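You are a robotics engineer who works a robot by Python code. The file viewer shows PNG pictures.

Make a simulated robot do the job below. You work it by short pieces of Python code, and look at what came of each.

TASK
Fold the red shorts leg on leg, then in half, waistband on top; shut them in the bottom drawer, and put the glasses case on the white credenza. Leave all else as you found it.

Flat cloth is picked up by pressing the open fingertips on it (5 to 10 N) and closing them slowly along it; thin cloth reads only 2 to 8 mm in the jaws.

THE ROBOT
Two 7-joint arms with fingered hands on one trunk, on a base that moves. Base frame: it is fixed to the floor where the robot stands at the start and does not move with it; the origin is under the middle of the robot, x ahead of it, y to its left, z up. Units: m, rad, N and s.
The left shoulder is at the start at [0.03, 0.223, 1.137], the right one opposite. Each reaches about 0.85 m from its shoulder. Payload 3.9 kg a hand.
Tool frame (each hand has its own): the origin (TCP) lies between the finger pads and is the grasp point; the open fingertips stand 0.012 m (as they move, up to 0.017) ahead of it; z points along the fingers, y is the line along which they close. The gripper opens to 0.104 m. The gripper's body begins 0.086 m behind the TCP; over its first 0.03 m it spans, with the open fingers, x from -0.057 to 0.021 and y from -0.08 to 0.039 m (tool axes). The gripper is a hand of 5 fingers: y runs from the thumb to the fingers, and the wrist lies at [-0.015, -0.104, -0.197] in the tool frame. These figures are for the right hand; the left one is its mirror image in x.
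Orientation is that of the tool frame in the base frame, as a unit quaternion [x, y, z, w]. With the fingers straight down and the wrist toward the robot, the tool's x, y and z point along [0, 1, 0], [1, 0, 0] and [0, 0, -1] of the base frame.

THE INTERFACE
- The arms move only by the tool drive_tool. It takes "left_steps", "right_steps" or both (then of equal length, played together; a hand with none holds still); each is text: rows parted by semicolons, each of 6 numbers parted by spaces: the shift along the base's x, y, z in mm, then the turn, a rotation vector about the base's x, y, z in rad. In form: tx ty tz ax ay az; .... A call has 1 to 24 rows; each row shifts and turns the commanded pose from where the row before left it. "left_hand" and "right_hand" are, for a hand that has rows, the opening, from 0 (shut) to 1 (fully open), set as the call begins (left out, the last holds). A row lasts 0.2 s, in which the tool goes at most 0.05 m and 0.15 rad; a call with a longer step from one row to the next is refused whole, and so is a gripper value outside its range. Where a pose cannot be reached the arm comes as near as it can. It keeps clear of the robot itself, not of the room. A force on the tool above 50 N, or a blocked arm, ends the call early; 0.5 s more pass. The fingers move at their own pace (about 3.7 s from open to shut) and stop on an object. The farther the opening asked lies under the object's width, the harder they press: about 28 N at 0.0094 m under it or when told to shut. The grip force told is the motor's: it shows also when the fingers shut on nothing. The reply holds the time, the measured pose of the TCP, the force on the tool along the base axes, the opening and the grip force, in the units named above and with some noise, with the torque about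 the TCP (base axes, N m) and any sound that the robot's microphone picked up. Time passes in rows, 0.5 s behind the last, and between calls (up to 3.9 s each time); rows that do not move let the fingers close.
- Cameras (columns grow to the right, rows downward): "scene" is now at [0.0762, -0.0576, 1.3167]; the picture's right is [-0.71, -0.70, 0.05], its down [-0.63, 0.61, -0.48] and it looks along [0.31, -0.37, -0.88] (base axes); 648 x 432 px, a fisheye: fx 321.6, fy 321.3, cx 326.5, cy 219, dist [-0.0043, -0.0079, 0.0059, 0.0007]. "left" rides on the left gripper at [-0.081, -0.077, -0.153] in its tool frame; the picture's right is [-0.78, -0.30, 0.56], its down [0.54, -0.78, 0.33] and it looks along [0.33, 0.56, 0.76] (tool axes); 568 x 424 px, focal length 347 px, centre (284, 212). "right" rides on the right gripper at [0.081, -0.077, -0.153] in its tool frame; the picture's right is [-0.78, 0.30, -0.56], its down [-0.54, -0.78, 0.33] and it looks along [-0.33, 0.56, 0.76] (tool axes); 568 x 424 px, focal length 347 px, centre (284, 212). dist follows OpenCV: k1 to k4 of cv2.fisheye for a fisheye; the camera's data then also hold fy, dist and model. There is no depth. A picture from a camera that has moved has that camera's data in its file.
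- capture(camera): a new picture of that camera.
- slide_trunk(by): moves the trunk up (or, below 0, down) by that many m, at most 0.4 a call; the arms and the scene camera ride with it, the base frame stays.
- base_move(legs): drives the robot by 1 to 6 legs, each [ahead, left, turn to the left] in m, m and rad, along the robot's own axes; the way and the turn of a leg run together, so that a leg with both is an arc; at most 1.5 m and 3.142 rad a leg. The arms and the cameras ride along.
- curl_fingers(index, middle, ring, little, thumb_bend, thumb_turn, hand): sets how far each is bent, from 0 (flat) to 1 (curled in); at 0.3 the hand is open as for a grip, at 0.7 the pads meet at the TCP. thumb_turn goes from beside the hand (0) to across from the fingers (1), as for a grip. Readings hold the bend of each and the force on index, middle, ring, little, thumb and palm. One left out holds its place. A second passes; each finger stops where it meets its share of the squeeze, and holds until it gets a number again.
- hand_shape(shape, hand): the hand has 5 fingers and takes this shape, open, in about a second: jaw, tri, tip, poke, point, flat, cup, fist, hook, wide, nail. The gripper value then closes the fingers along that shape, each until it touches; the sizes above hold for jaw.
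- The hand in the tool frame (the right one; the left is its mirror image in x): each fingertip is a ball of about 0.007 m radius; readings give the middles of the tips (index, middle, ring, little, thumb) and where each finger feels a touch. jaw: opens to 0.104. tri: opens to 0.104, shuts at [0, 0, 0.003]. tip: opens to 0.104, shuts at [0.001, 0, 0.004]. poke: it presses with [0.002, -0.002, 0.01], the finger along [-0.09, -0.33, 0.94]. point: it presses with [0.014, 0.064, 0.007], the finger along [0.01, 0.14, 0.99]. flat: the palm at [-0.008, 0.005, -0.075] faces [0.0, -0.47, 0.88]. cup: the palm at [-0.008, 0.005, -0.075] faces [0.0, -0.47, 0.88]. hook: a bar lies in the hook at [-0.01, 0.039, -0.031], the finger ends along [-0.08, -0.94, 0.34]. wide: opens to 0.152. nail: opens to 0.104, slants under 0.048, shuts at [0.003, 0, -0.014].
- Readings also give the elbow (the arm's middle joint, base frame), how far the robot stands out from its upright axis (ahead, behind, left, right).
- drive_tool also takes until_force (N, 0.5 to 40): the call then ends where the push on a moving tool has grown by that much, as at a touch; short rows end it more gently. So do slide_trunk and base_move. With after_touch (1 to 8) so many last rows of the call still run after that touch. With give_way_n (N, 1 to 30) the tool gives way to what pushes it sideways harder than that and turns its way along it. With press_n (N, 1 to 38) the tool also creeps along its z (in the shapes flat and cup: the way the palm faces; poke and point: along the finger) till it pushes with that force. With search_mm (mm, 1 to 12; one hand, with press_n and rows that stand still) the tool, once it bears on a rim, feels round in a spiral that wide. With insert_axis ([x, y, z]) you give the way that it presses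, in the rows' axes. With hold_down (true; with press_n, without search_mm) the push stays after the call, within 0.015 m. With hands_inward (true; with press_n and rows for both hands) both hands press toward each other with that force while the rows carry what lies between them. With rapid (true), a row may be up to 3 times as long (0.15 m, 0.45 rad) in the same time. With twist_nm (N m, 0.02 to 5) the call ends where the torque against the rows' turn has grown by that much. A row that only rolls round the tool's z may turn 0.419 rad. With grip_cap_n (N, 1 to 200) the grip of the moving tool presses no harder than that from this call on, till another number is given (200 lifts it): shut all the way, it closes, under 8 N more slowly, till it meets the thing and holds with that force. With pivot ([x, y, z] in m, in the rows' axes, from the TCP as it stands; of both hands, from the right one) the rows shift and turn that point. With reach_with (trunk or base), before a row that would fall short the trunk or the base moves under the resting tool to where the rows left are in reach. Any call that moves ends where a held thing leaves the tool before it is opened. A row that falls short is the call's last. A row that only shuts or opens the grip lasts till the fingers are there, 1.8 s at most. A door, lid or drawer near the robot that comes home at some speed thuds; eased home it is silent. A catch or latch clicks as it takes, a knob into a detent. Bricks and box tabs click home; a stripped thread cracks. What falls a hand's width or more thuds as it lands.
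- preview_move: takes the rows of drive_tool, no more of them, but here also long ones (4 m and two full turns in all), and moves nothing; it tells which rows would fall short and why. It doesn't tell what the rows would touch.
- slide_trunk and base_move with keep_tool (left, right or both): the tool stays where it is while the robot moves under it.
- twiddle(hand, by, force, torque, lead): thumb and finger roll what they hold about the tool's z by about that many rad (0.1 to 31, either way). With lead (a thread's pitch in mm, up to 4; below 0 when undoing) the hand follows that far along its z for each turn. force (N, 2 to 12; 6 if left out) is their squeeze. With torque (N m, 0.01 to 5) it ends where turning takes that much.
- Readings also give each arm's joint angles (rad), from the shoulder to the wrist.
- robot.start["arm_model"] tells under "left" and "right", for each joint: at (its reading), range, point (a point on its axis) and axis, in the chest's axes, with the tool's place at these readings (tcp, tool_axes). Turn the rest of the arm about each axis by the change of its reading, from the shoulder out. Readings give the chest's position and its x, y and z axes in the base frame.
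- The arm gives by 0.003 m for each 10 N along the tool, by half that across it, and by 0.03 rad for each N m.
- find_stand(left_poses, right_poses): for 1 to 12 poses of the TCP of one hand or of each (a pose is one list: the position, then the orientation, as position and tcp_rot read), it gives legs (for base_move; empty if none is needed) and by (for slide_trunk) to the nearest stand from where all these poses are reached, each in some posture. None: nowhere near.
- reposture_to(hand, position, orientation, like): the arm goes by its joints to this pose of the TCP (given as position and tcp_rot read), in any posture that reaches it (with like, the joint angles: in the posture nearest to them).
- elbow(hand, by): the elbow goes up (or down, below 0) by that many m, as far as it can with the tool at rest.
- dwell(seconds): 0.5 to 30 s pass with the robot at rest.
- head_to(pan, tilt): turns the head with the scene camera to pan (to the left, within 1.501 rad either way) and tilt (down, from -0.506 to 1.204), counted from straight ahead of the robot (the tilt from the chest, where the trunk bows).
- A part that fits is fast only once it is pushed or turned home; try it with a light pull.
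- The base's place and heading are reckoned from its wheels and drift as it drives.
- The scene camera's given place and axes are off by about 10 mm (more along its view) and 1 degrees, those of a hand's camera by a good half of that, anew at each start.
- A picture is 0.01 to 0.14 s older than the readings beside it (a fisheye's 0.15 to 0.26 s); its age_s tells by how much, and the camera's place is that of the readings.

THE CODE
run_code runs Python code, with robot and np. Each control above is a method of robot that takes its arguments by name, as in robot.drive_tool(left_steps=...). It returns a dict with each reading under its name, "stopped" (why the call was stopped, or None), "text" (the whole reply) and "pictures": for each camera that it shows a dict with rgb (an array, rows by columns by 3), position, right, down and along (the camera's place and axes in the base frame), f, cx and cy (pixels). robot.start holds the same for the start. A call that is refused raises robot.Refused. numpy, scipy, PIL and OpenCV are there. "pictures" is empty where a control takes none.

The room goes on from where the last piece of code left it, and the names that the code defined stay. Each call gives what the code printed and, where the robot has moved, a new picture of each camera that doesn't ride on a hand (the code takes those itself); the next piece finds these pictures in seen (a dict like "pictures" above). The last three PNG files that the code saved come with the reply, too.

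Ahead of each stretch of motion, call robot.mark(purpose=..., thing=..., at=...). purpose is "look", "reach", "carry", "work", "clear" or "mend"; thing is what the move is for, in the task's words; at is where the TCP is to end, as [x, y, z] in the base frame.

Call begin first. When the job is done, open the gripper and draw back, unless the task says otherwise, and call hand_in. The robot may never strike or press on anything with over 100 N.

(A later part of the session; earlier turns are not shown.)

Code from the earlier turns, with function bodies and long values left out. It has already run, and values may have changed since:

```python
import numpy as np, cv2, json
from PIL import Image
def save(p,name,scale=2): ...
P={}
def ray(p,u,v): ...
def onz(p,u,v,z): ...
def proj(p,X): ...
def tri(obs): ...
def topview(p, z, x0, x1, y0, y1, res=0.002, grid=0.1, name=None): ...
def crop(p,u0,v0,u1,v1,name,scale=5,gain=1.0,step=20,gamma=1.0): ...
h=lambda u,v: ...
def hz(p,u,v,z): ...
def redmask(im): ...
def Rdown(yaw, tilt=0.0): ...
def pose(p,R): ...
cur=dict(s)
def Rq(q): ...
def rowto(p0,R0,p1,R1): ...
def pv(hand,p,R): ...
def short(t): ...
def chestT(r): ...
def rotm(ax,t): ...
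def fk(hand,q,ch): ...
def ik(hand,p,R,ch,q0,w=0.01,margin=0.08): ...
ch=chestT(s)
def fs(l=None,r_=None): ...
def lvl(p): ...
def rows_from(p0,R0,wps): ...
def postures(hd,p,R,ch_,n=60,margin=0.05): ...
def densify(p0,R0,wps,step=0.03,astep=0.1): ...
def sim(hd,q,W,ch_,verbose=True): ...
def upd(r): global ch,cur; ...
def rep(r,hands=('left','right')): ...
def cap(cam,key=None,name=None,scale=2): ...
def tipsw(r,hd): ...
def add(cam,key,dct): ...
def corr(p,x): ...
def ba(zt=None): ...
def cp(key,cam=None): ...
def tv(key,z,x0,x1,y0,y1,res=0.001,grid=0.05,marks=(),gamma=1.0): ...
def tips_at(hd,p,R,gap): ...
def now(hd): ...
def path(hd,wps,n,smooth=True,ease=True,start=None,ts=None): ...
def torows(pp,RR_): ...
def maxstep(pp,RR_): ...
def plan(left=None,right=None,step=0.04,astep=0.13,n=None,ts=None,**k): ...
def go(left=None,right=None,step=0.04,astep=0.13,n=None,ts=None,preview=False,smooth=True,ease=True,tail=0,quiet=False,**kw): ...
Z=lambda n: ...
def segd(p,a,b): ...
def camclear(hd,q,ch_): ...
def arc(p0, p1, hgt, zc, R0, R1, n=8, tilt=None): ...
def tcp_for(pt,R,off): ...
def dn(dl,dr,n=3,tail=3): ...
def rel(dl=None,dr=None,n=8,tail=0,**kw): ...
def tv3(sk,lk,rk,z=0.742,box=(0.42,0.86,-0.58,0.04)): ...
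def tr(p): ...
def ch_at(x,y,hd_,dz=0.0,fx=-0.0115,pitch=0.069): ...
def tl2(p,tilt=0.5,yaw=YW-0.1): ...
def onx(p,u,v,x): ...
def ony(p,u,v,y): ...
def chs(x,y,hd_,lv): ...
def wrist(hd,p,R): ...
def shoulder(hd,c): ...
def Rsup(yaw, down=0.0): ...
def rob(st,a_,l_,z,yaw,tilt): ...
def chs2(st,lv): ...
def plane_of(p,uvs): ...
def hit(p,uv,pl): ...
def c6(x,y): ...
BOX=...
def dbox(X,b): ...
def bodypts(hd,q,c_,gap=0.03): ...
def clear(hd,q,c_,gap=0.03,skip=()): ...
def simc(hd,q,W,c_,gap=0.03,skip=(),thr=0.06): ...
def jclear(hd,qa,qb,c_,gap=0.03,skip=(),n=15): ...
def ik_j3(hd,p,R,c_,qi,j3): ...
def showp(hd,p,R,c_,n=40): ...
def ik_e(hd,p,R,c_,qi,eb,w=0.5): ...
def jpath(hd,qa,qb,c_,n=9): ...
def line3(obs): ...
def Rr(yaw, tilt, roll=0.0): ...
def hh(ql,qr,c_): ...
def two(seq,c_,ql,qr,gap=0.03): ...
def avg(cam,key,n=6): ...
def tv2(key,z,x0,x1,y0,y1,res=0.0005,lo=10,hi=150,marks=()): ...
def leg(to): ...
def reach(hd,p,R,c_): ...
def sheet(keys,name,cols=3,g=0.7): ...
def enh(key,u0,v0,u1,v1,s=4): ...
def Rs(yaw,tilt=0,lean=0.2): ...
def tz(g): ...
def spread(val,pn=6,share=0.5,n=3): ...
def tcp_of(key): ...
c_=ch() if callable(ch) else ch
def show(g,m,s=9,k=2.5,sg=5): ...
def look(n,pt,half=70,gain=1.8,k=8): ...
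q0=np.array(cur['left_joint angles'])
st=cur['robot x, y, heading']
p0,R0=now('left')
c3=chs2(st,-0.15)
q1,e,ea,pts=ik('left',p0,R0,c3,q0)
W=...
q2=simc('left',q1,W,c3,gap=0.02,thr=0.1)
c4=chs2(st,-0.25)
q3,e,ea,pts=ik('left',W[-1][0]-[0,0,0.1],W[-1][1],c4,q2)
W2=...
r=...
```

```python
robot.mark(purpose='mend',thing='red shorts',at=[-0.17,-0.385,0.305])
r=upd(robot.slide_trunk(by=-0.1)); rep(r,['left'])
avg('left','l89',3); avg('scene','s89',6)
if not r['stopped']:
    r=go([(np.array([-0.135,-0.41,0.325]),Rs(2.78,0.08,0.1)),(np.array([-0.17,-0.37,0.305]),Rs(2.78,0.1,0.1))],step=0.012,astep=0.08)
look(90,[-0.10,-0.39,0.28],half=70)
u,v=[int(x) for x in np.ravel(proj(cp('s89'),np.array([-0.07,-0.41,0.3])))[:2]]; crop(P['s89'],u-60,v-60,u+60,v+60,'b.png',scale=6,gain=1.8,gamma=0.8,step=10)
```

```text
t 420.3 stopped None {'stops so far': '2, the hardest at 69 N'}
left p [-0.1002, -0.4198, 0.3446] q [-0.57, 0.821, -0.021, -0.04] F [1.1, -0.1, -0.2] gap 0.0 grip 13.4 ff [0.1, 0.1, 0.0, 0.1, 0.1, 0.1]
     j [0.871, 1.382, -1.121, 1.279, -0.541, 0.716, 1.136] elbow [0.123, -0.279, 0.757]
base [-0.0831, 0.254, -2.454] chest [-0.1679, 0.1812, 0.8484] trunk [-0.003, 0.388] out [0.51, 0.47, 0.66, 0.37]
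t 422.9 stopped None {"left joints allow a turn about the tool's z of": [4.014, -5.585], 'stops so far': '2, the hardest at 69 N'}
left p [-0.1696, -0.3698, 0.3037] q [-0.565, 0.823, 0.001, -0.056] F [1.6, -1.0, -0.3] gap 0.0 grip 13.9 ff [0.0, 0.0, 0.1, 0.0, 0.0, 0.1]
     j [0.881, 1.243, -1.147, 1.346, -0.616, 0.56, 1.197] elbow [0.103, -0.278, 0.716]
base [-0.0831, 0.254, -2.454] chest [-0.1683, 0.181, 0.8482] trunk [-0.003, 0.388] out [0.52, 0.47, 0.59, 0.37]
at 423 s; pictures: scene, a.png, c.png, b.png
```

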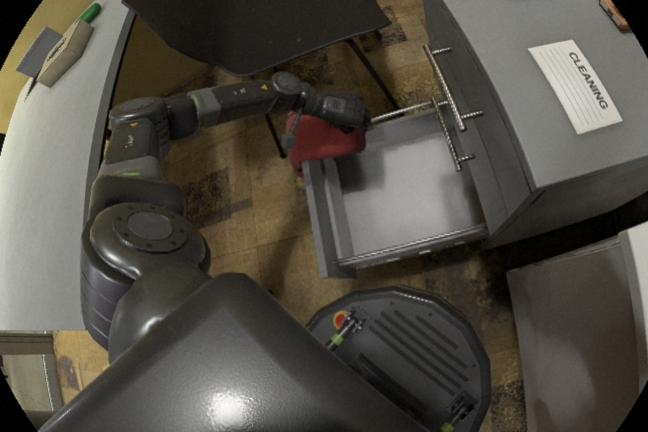

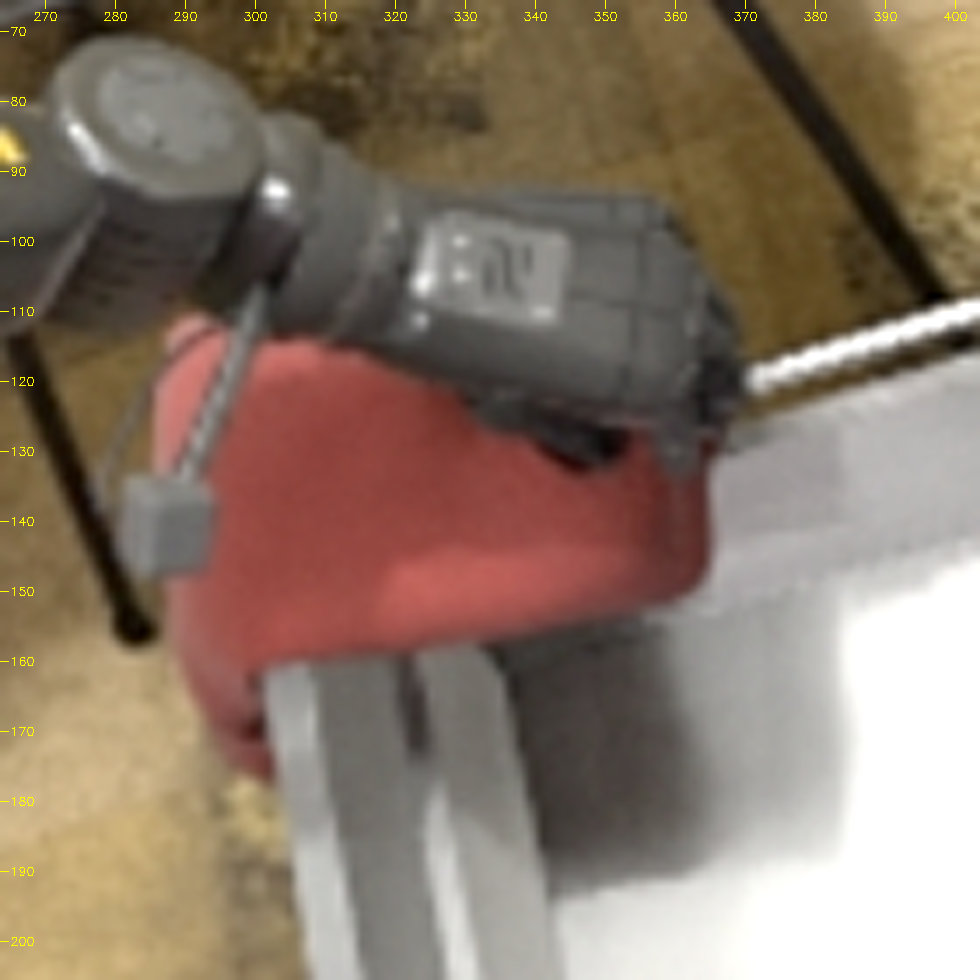

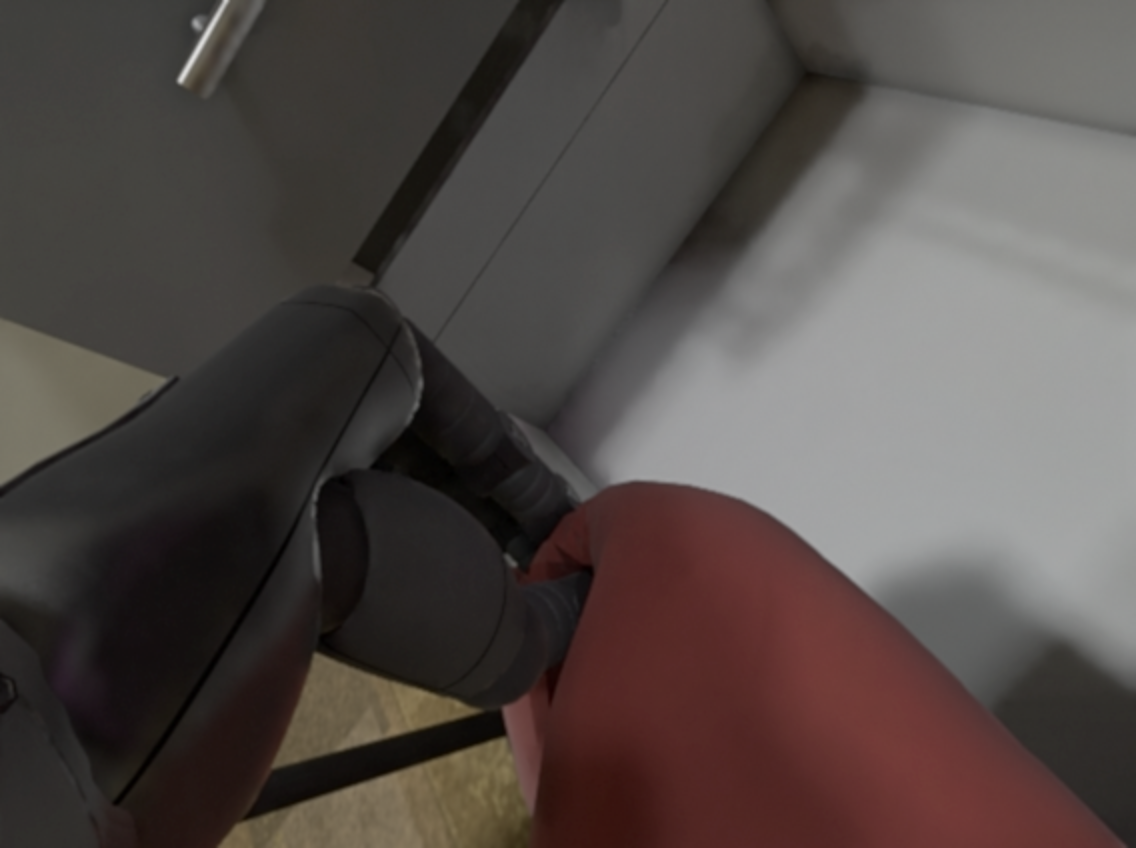

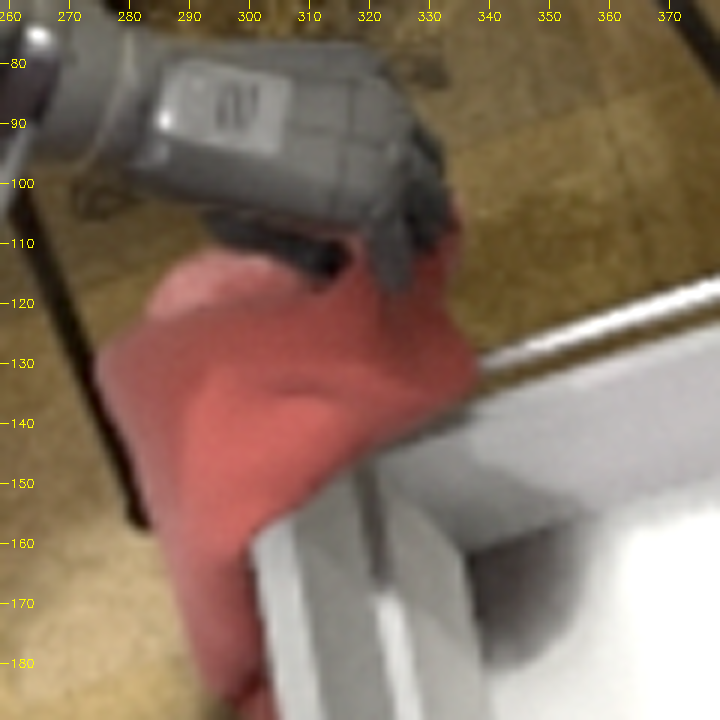

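```python
robot.mark(purpose='mend',thing='red shorts',at=[-0.225,-0.275,0.225])
r=go([(np.array([-0.20,-0.315,0.265]),Rs(2.75,0.08,0.08)),(np.array([-0.225,-0.27,0.225]),Rs(2.72,0.05,0.05))],step=0.008,astep=0.08,ease=False,until_force=4)
look(91,[-0.14,-0.33,0.24],half=70)
```

```text
t 429.7 stopped None {"left joints allow a turn about the tool's z of": [4.189, -5.411], 'stops so far': '2, the hardest at 69 N'}
left p [-0.2258, -0.2696, 0.2255] q [-0.541, 0.841, -0.002, -0.026] F [0.1, -0.5, -0.9] gap 0.0 grip 14.0 ff [0.1, 0.0, 0.0, 0.0, 0.0, 0.1]
     j [0.96, 1.016, -1.37, 1.358, -0.834, 0.339, 1.388] elbow [0.054, -0.271, 0.658]
base [-0.0831, 0.254, -2.454] chest [-0.1687, 0.1812, 0.8481] trunk [-0.003, 0.388] out [0.51, 0.47, 0.56, 0.37]
at 430 s; pictures: scene, a.png, c.png
```

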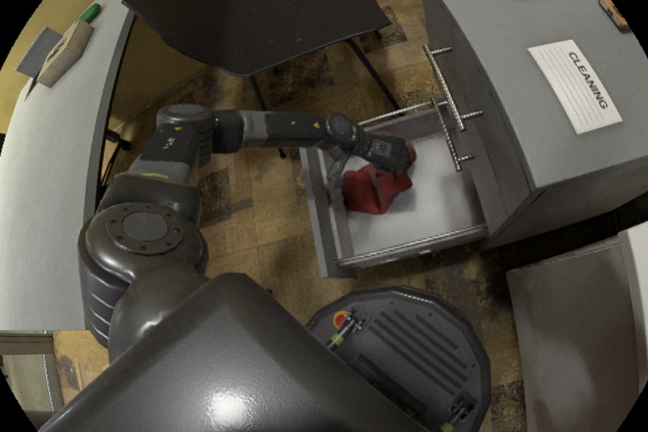

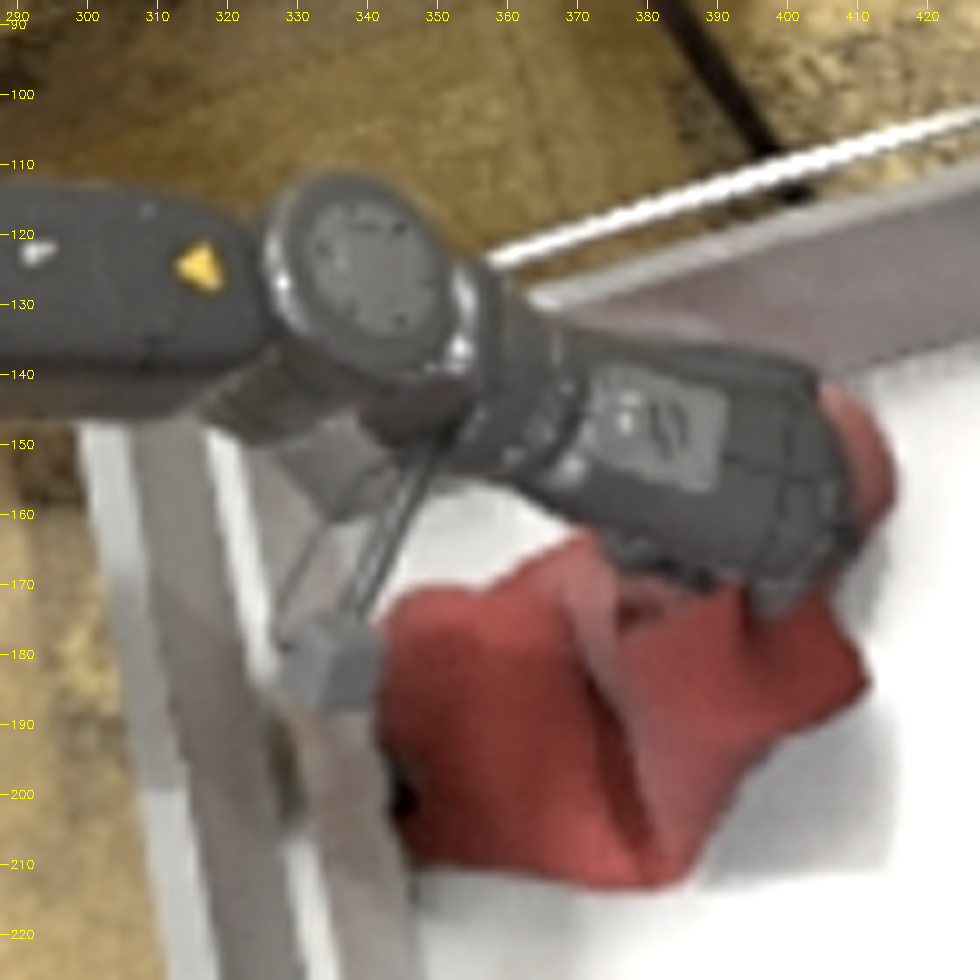

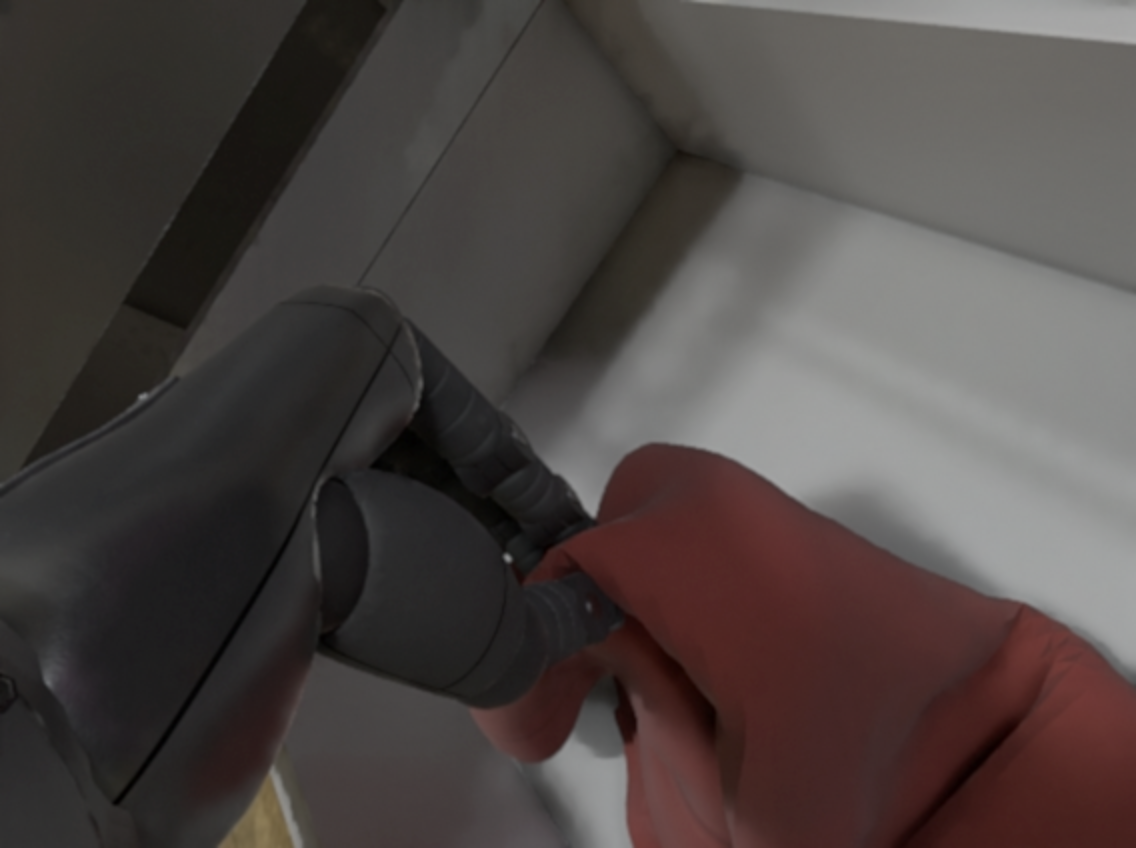

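```python
robot.mark(purpose='mend',thing='red shorts',at=[-0.345,-0.185,0.115])
r=go([(np.array([-0.265,-0.225,0.205]),Rs(2.72,0.08,0.04)),(np.array([-0.305,-0.195,0.16]),Rs(2.7,0.08,0.03)),(np.array([-0.335,-0.182,0.125]),Rs(2.68,0.08,0.03))],step=0.014,astep=0.08)
look(92,[-0.22,-0.25,0.1],half=70)
Image.fromarray(tv2('s92',0.085,-0.47,0.02,-0.47,-0.03,res=0.0006)).save('b.png')
```

```text
t 433.9 stopped None {"left joints allow a turn about the tool's z of": [0.698, -3.316], 'stops so far': '2, the hardest at 69 N'}
left p [-0.3344, -0.1815, 0.1251] q [-0.526, 0.85, 0.022, -0.03] F [0.9, -0.4, 0.3] gap 0.0 grip 14.4 ff [0.1, 0.0, 0.0, 0.0, 0.0, 0.0]
     j [0.932, 0.503, -1.299, 0.853, -0.829, 0.379, 1.223] elbow [-0.056, -0.197, 0.558]
base [-0.0831, 0.254, -2.454] chest [-0.1692, 0.1817, 0.8481] trunk [-0.003, 0.388] out [0.54, 0.47, 0.43, 0.37]
at 434 s; pictures: scene, a.png, c.png, b.png
```

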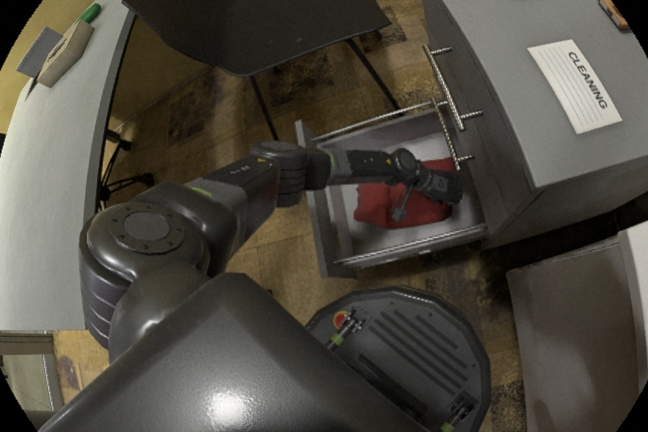

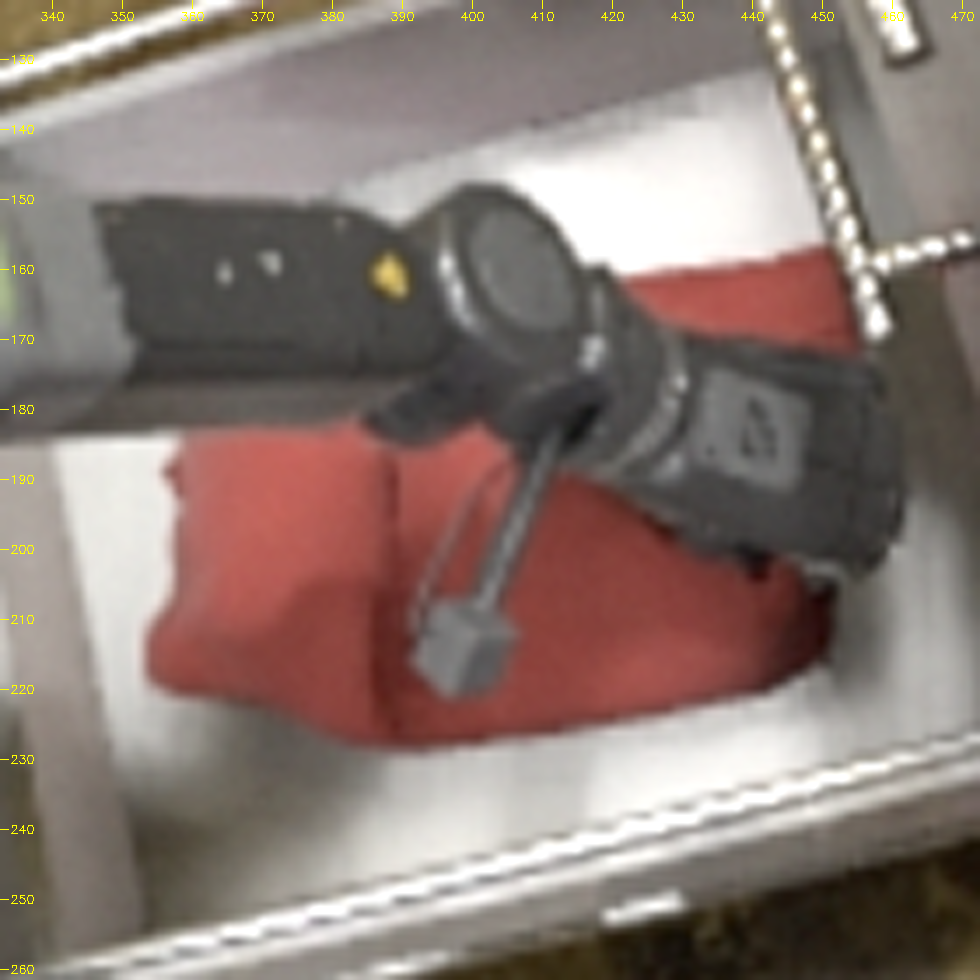

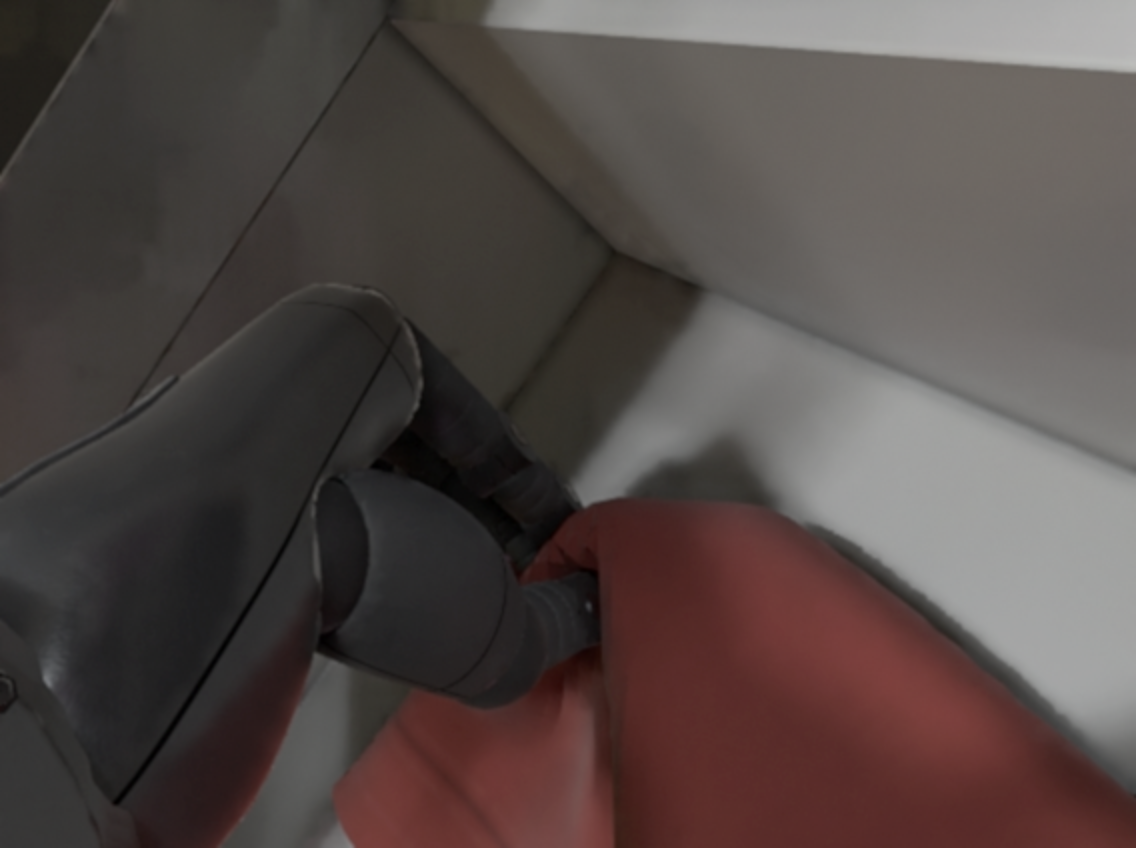

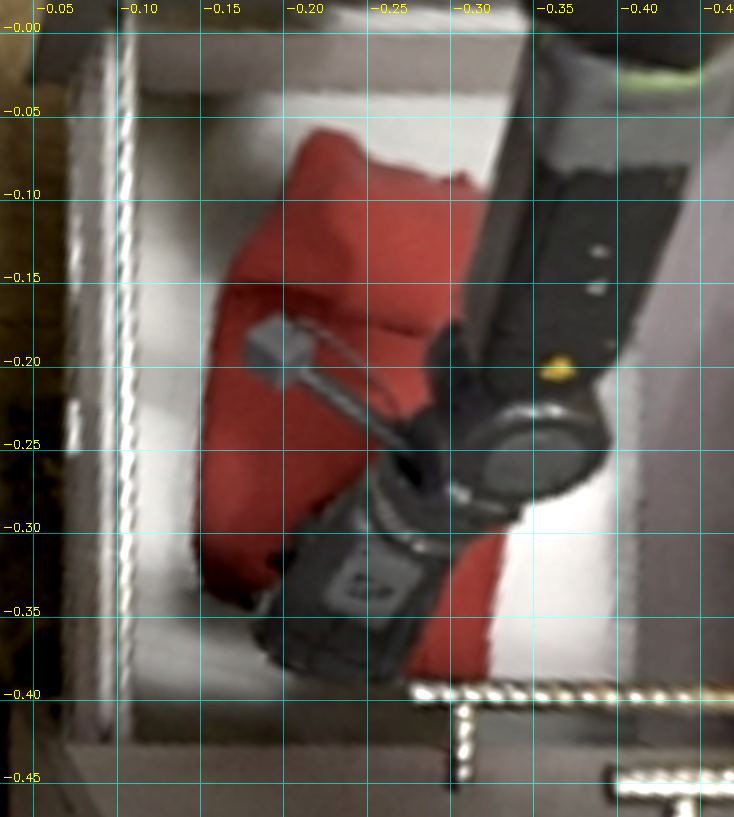

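```python
robot.mark(purpose='mend',thing='red shorts',at=[-0.35,-0.178,0.1])
r=go([(np.array([-0.35,-0.178,0.108]),Rs(2.7,0.04,0.03)),(np.array([-0.352,-0.178,0.09]),Rs(2.7,0.02,0.03))],step=0.004,astep=0.03,ease=False,until_force=2.5)
print(tipsw(r,'left').round(4))
cap('left','l93')
robot.mark(purpose='clear',thing='red shorts',at=[-0.33,-0.19,0.19])
r=upd(robot.drive_tool(left_steps='; '.join(['0 0 1.5 0 0 0']*3+['0 0 0 0 0 0']*9),left_hand=0.5)); rep(r,['left'])
cap('left','l94')
sheet(['l93','l94'],'a.png',cols=2,g=0.6)
```

```text
t 436.4 stopped stopped in row 9 (left hand): the force on the tool changed by as much as was asked; the commanded pose now lies on the row's line, as far along as the tool got {"left joints allow a turn about the tool's z of": [0.524, -2.618], 'stops so far': '2, the hardest at 69 N', 'stopped in row 9 (left hand)': "the force on the tool changed by as much as was asked; the commanded pose now lies on the row's line, as far along as the tool got"}
left p [-0.3508, -0.1784, 0.107] q [-0.534, 0.846, 0.001, -0.018] F [0.6, -0.1, 1.5] gap 0.0 grip 13.6 ff [0.0, 0.0, 0.0, 0.0, 0.0, 0.0]
     j [0.969, 0.396, -1.332, 0.703, -0.841, 0.372, 1.25] elbow [-0.088, -0.182, 0.55]
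base [-0.0831, 0.254, -2.454] chest [-0.1693, 0.1818, 0.8481] trunk [-0.002, 0.389] out [0.55, 0.47, 0.4, 0.37]
[[-0.3519 -0.1754  0.1031]
 [-0.3566 -0.1877  0.1015]
 [-0.3629 -0.2036  0.1084]
 [-0.3701 -0.2151  0.1204]
 [-0.3371 -0.1857  0.1036]]
t 438.8 stopped None {'left_mean force': [-0.12, -0.13, -0.08], 'right_mean force': [0.31, -0.32, 0.25], "left joints allow a turn about the tool's z of": [0.524, -2.618], 'stops so far': '2, the hardest at 69 N'}
left p [-0.3503, -0.1782, 0.1113] q [-0.537, 0.843, 0.001, -0.017] F [-0.2, -0.2, 0.0] gap 0.0738 grip 0.0 ff [0.0, 0.1, 0.1, 0.0, 0.0, 0.0]
     j [0.974, 0.421, -1.36, 0.75, -0.85, 0.344, 1.293] elbow [-0.084, -0.188, 0.553]
base [-0.0831, 0.254, -2.454] chest [-0.1693, 0.1817, 0.8481] trunk [-0.002, 0.389] out [0.55, 0.47, 0.41, 0.37]
at 439 s; pictures: scene, a.png
```

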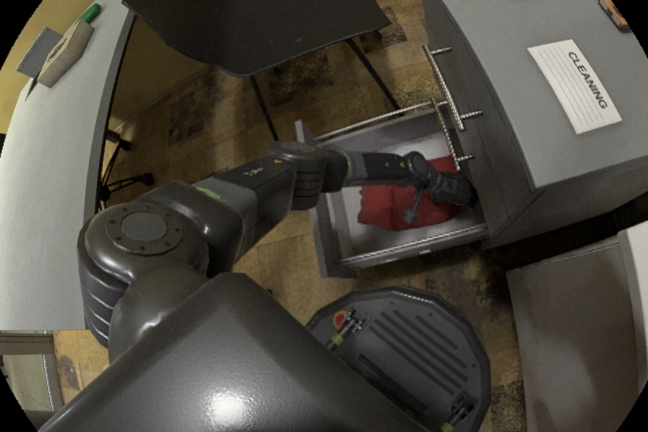

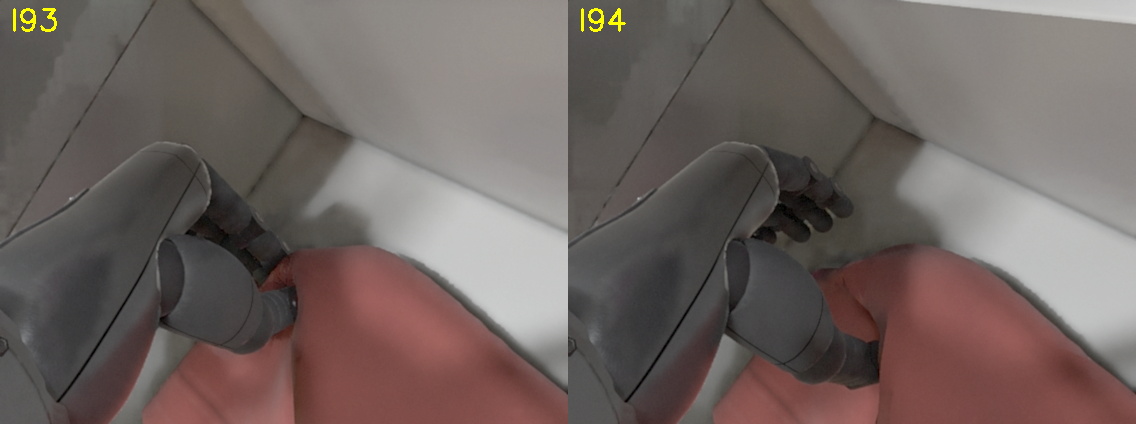

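```python
c_=ch() if callable(ch) else ch
W=[(np.array([-0.355,-0.182,0.145]),Rs(2.72,0.02,0.03)),(np.array([-0.30,-0.22,0.20]),Rs(2.85,0.05,0.05)),(np.array([-0.19,-0.30,0.26]),Rs(3.1,0.05,0.1)),(np.array([-0.10,-0.35,0.31]),Rs(-2.9,0.0,0.1))]
simc('left',np.array(cur['left_joint angles']),W,c_,gap=0.075,thr=0.07)
```

```text
[-0.355 -0.182  0.145] [ 1.11  0.54 -1.62  0.99 -0.88  0.2   1.56] err 0.0 elb [-0.08 -0.23  0.58] {'cab': (0.044, 'hand'), 'h2': (0.058, 'hand'), 'dnear': (0.036, 'cam')}
    [-0.3  -0.22  0.2 ] [ 1.16  0.83 -1.71  1.35 -0.84  0.03  1.66] err 0.0 elb [-0.01 -0.28  0.64] {'cab': (0.04, 'hand'), 'dnear': (0.065, 'cam')}
    [-0.19 -0.3   0.26] [ 0.76  1.18 -1.22  1.58 -0.86  0.01  1.64] err 0.0 elb [ 0.11 -0.27  0.69] {'cab': (0.053, 'hand')}
    [-0.1  -0.35  0.31] [ 0.02  1.35 -0.46  1.69 -0.82 -0.02  1.77] err 0.0 elb [ 0.17 -0.24  0.75] {'table': (0.013, 'upper'), 'dfront': (0.026, 'hand')}
at 439 s; pictures: none, as the robot has not moved
```

```python
W=[(np.array([-0.355,-0.182,0.145]),Rs(2.72,0.02,0.03)),(np.array([-0.30,-0.23,0.195]),Rs(2.85,0.05,0.05)),(np.array([-0.20,-0.335,0.24]),Rs(2.9,0.0,0.05))]
robot.mark(purpose='clear',thing='red shorts',at=[-0.20,-0.335,0.24])
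r=go(W,step=0.022,astep=0.08)
look(95,[-0.22,-0.25,0.1],half=70,k=14)
Image.fromarray(tv2('s95',0.085,-0.47,0.02,-0.47,-0.03,res=0.0006)).save('b.png')
```

```text
t 442.8 stopped None {"left joints allow a turn about the tool's z of": [4.363, -4.712], 'stops so far': '2, the hardest at 69 N'}
left p [-0.1995, -0.3362, 0.2399] q [-0.616, 0.787, -0.02, -0.014] F [0.3, 0.0, 0.1] gap 0.0738 grip 0.0 ff [0.1, 0.0, 0.1, 0.0, 0.0, 0.0]
     j [0.984, 1.084, -1.351, 1.29, -0.731, 0.347, 1.431] elbow [0.065, -0.278, 0.677]
base [-0.0831, 0.254, -2.454] chest [-0.1685, 0.1811, 0.8482] trunk [-0.002, 0.389] out [0.54, 0.47, 0.57, 0.37]
at 443 s; pictures: scene, a.png, c.png, b.png
```

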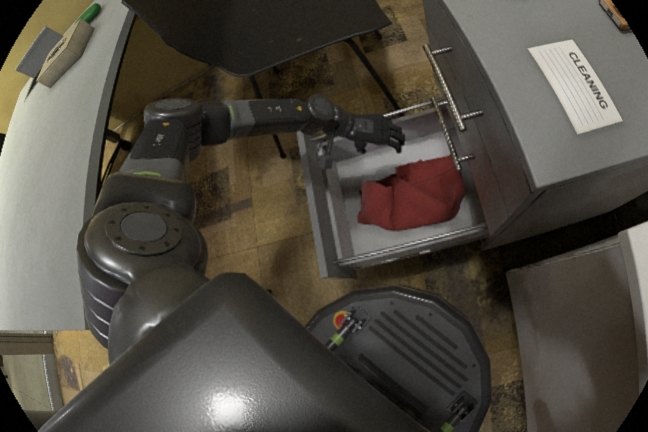

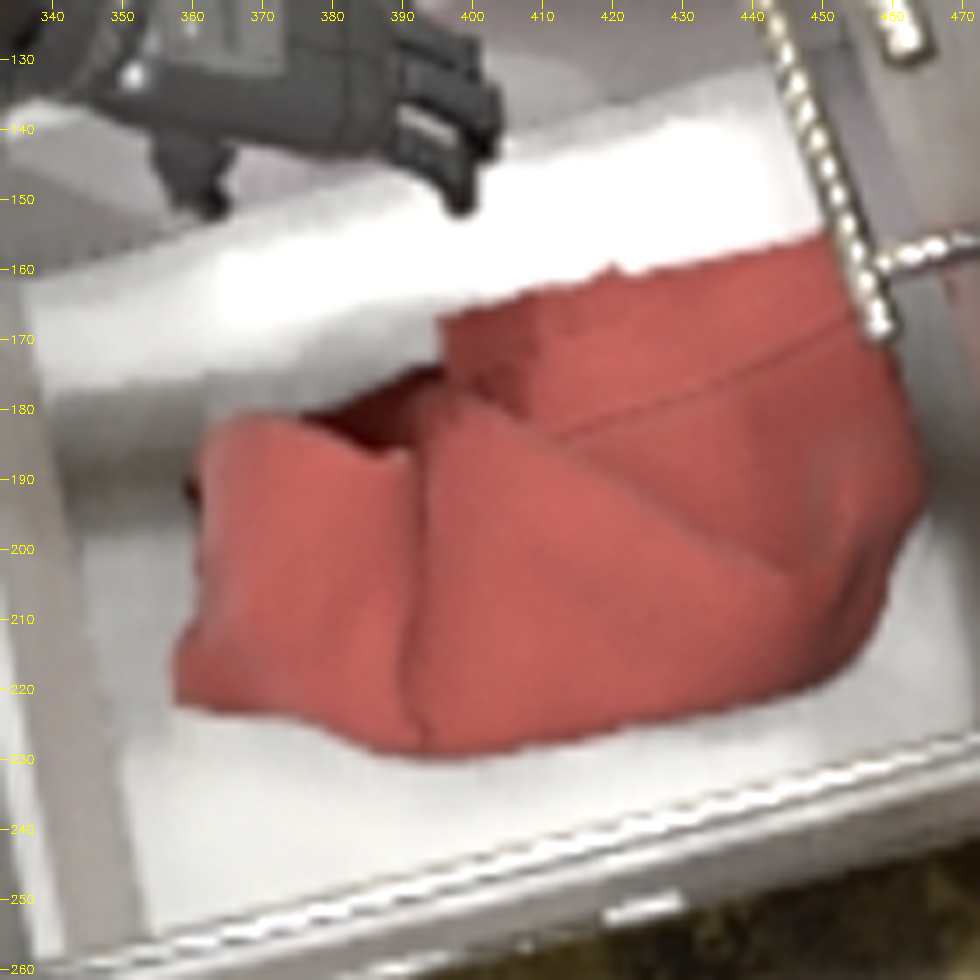

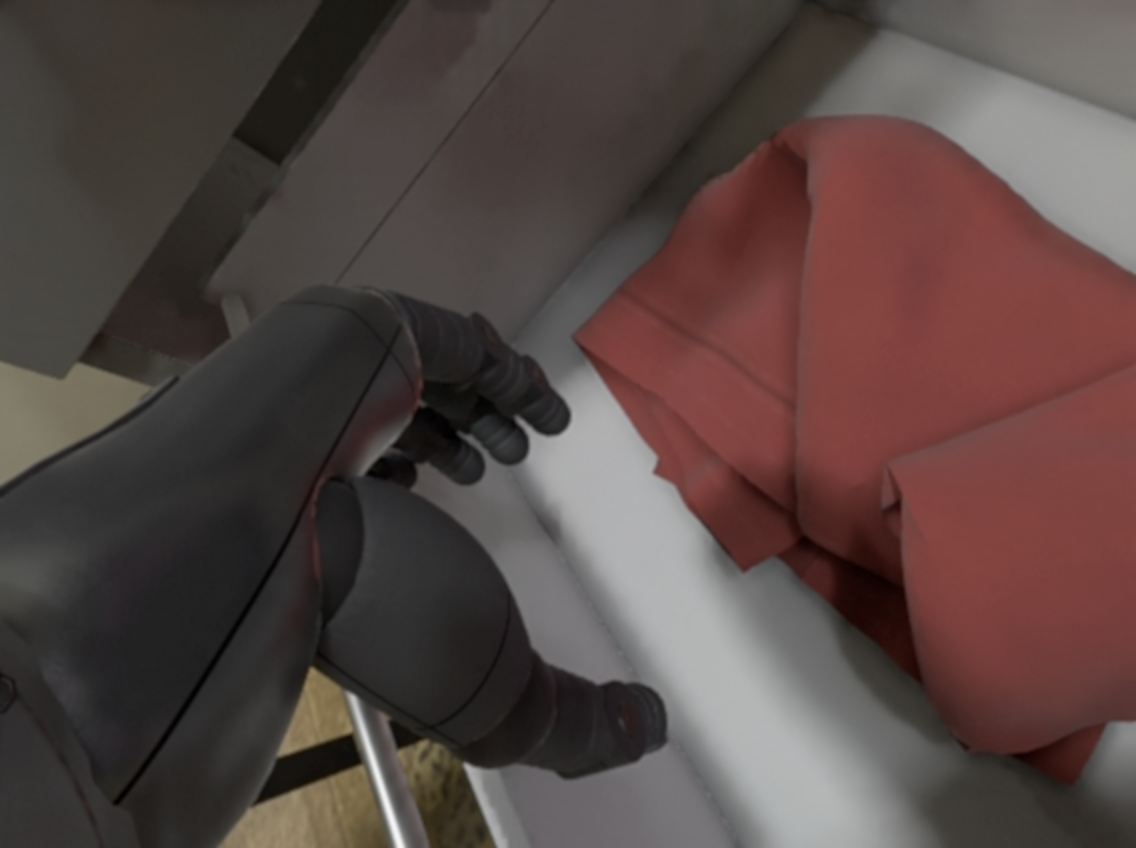

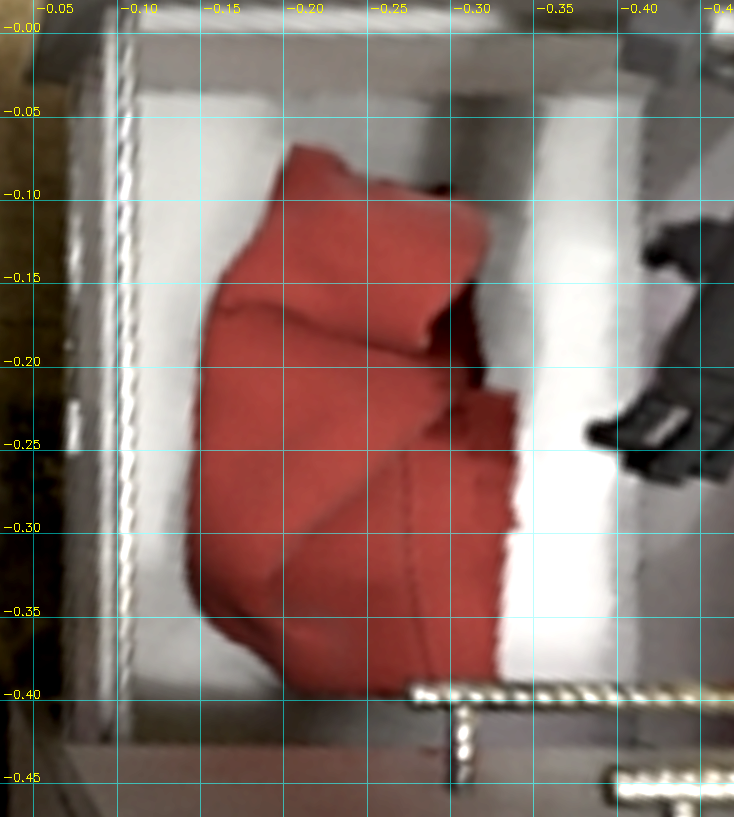

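```python
avg('left','l95',14)
Image.fromarray(tv('l95',0.082,-0.45,-0.04,-0.40,-0.10,res=0.0004,grid=0.02,gamma=0.7)).save('a.png')
Image.fromarray(enh('l95',270,40,568,400,3)).save('b.png')
```

```text
at 443 s; pictures: a.png, b.png
```

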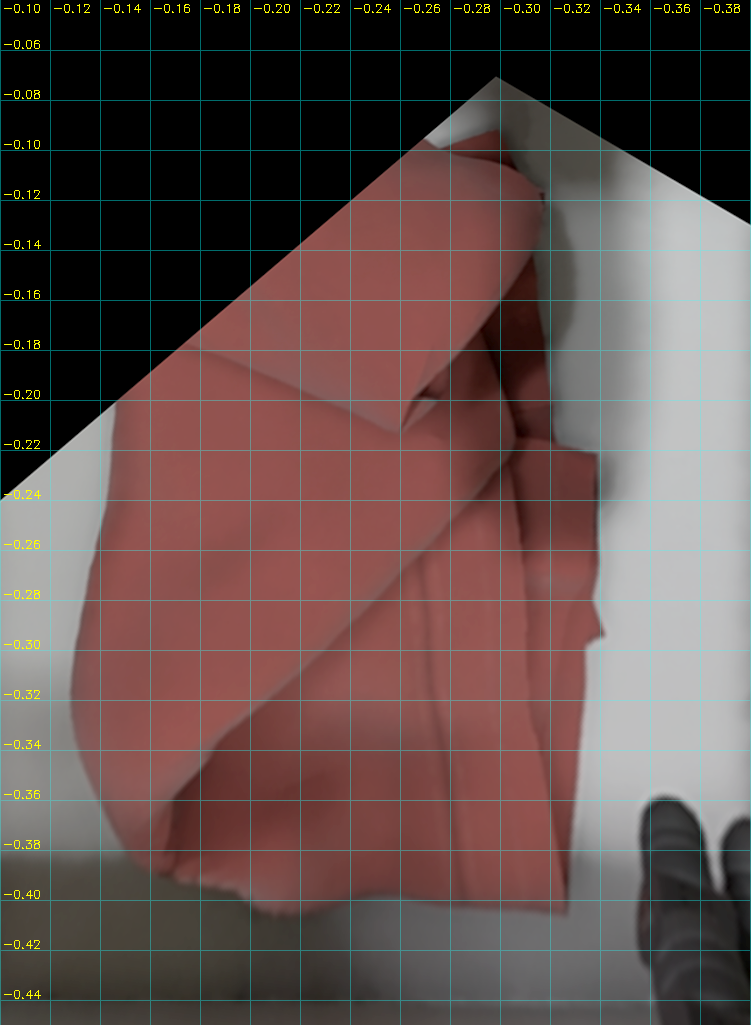

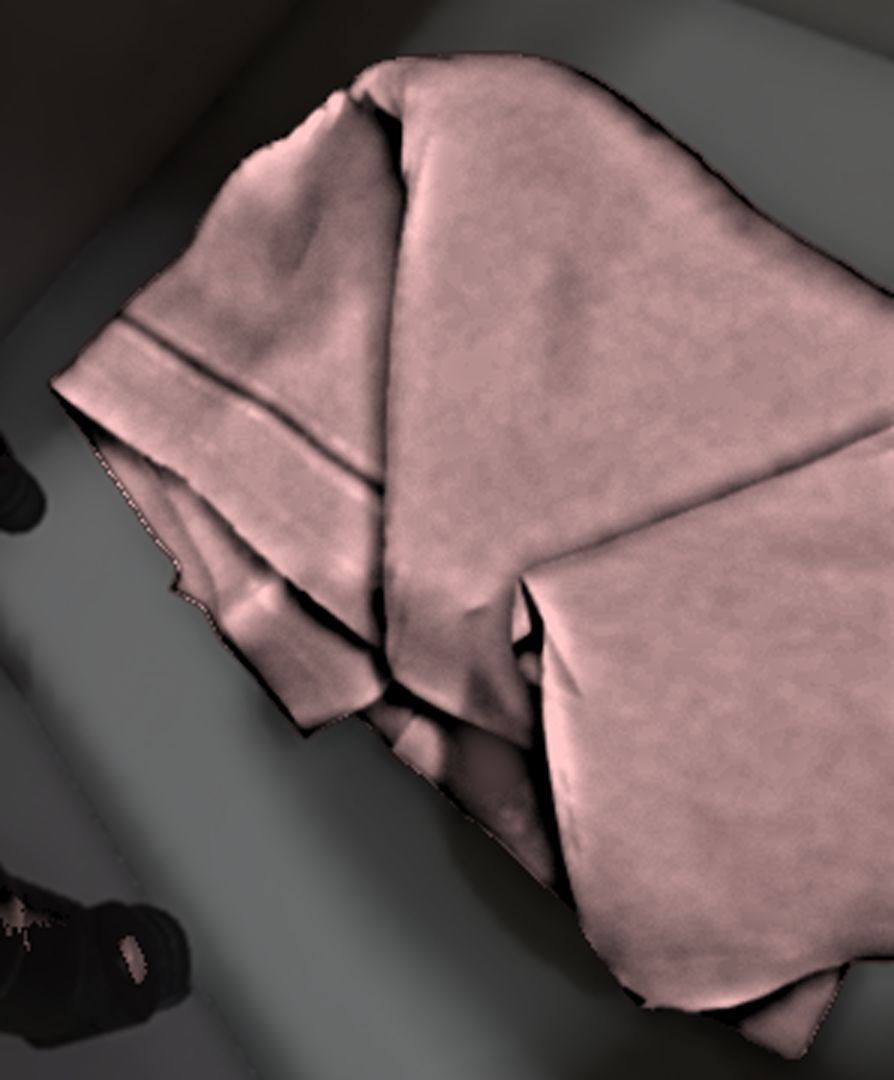

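```python
BOX['dback']=((-0.47,-0.43,0.04),(-0.452,-0.08,0.245))
RW=Rr(-1.7,-0.02,0.22)
W=[(np.array([-0.26,-0.32,0.20]),Rr(-2.6,0,0.1)),(np.array([-0.32,-0.305,0.15]),Rr(-1.95,-0.02,0.2)),(np.array([-0.348,-0.303,0.115]),RW),(np.array([-0.348,-0.303,0.088]),RW),
   (np.array([-0.325,-0.29,0.16]),Rr(-1.7,0,0.2)),(np.array([-0.27,-0.28,0.24]),Rr(-1.7,0,0.1)),(np.array([-0.225,-0.29,0.31]),Rr(-1.7,0,0.0))]
simc('left',np.array(cur['left_joint angles']),W,c_,gap=0.06,thr=0.07)
print([round(reach('left',p,R,c_),3) for p,R in W])
```

```text
[-0.26 -0.32  0.2 ] [ 0.8   0.89 -1.2   1.32 -0.49 -0.25  1.71] err 0.0 elb [ 0.05 -0.24  0.62] {'dfar': (0.027, 'hand')}
    [-0.32  -0.305  0.15 ] [ 0.76  0.53 -1.01  1.07 -0.41 -0.6   1.96] err 0.0 elb [-0.02 -0.18  0.55] {'cab': (0.031, 'cam'), 'h2': (0.059, 'cam'), 'dfar': (0.027, 'hand')}
    [-0.348 -0.303  0.115] [ 0.84  0.3  -0.95  0.74 -0.45 -0.61  2.12] err 0.0 elb [-0.08 -0.14  0.53] {'cab': (-0.007, 'cam'), 'dfar': (0.042, 'hand'), 'dback': (0.056, 'cam')}
    [-0.348 -0.303  0.088] [ 0.92  0.16 -1.    0.39 -0.64 -0.46  2.36] err 0.0 elb [-0.13 -0.13  0.53] {'cab': (0.019, 'cam'), 'dfar': (0.048, 'hand'), 'dback': (0.047, 'cam')}
    [-0.325 -0.29   0.16 ] [ 0.75  0.48 -0.99  1.15 -0.34 -0.85  2.05] err 0.0 elb [-0.02 -0.17  0.54] {'cab': (-0.003, 'cam'), 'h2': (0.048, 'cam'), 'dfar': (0.052, 'hand'), 'dback': (0.06, 'cam')}
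    [-0.27 -0.28  0.24] [ 0.66  0.73 -0.97  1.64 -0.18 -1.15  1.91] err 0.0 elb [ 0.04 -0.2   0.58] {'cab': (0.013, 'cam'), 'h2': (-0.005, 'cam'), 'dfar': (0.064, 'hand')}
    [-0.225 -0.29   0.31 ] [ 0.64  0.92 -0.93  1.93 -0.03 -1.35  1.82] err 0.0 elb [ 0.08 -0.23  0.62] {'cab': (0.052, 'cam'), 'h2': (0.01, 'cam')}
[np.float64(0.523), np.float64(0.563), np.float64(0.603), np.float64(0.626), np.float64(0.551), np.float64(0.461), np.float64(0.393)]
at 443 s; pictures: none, as the robot has not moved
```

```python
FI=np.array([0.0025,0.0445,0.0055])   # mid between index and middle tip at gap .074
RA=Rdown(-1.88,-0.27); RB=Rdown(-1.88,0.07)
pa=tcp_for([-0.232,-0.208,0.092],RA,FI); pb=tcp_for([-0.232,-0.283,0.092],RB,FI); print(pa,pb,pb+RB@np.array([0,-0.0445,0.005]))
W=[(np.array([-0.205,-0.27,0.22]),Rdown(-2.6,-0.08)),(pa+[0,-0.02,0.075],Rdown(-2.0,-0.25)),(pa+[0,0,0.035],RA),(pa,RA),((pa+pb)/2,Rdown(-1.88,-0.14)),(pb,RB),
   (pb+[0,0,0.08],RB),(np.array([-0.215,-0.24,0.25]),Rdown(-1.8,0.1)),(np.array([-0.215,-0.2,0.35]),Rdown(-1.7,0.15))]
simc('left',np.array(cur['left_joint angles']),W,c_,gap=0.074,thr=0.07)
print([round(reach('left',p,R,c_),3) for p,R in W])
```

```text
[-0.2218 -0.1678  0.1092] [-0.2208 -0.2396  0.0944] [-0.2074 -0.1976  0.0863]
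    [-0.205 -0.27   0.22 ] [ 1.11  1.04 -1.75  1.61 -0.29 -0.51  1.77] err 0.0 elb [ 0.05 -0.29  0.67] {'dfar': (0.056, 'hand')}
    [-0.222 -0.188  0.184] [ 1.01  0.8  -1.67  1.61  0.08 -0.97  2.  ] err 0.0 elb [ 0.   -0.25  0.61] {'h2': (0.068, 'cam'), 'dnear': (0.04, 'hand')}
    [-0.222 -0.168  0.144] [ 0.94  0.68 -1.64  1.44  0.07 -0.96  2.11] err 0.0 elb [-0.01 -0.23  0.58] {'dnear': (0.019, 'hand')}
    [-0.222 -0.168  0.109] [ 0.92  0.6  -1.64  1.26  0.05 -0.86  2.13] err 0.0 elb [-0.03 -0.21  0.57] {'dnear': (0.017, 'cam')}
    [-0.221 -0.204  0.102] [ 0.9   0.58 -1.63  1.17 -0.11 -0.87  2.23] err 0.0 elb [-0.03 -0.2   0.56] {'dnear': (0.018, 'cam')}
    [-0.221 -0.24   0.094] [ 0.86  0.52 -1.63  1.02 -0.37 -0.94  2.42] err 0.0 elb [-0.03 -0.18  0.55] {'dnear': (0.018, 'fore')}
    [-0.221 -0.24   0.174] [ 0.91  0.73 -1.62  1.48 -0.28 -1.14  2.28] err 0.0 elb [ 0.01 -0.23  0.59] {'dnear': (0.027, 'cam')}
    [-0.215 -0.24   0.25 ] [ 0.93  0.87 -1.59  1.79 -0.22 -1.37  2.23] err 0.0 elb [ 0.03 -0.25  0.62] {'h2': (0.058, 'cam')}
    [-0.215 -0.2    0.35 ] [ 0.94  0.9  -1.55  2.17 -0.2  -1.78  2.2 ] err 0.0 elb [ 0.04 -0.26  0.63] {'h2': (0.061, 'cam')}
[np.float64(0.466), np.float64(0.467), np.float64(0.5), np.float64(0.533), np.float64(0.547), np.float64(0.57), np.float64(0.494), np.float64(0.425), np.float64(0.331)]
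at 443 s; pictures: none, as the robot has not moved
```

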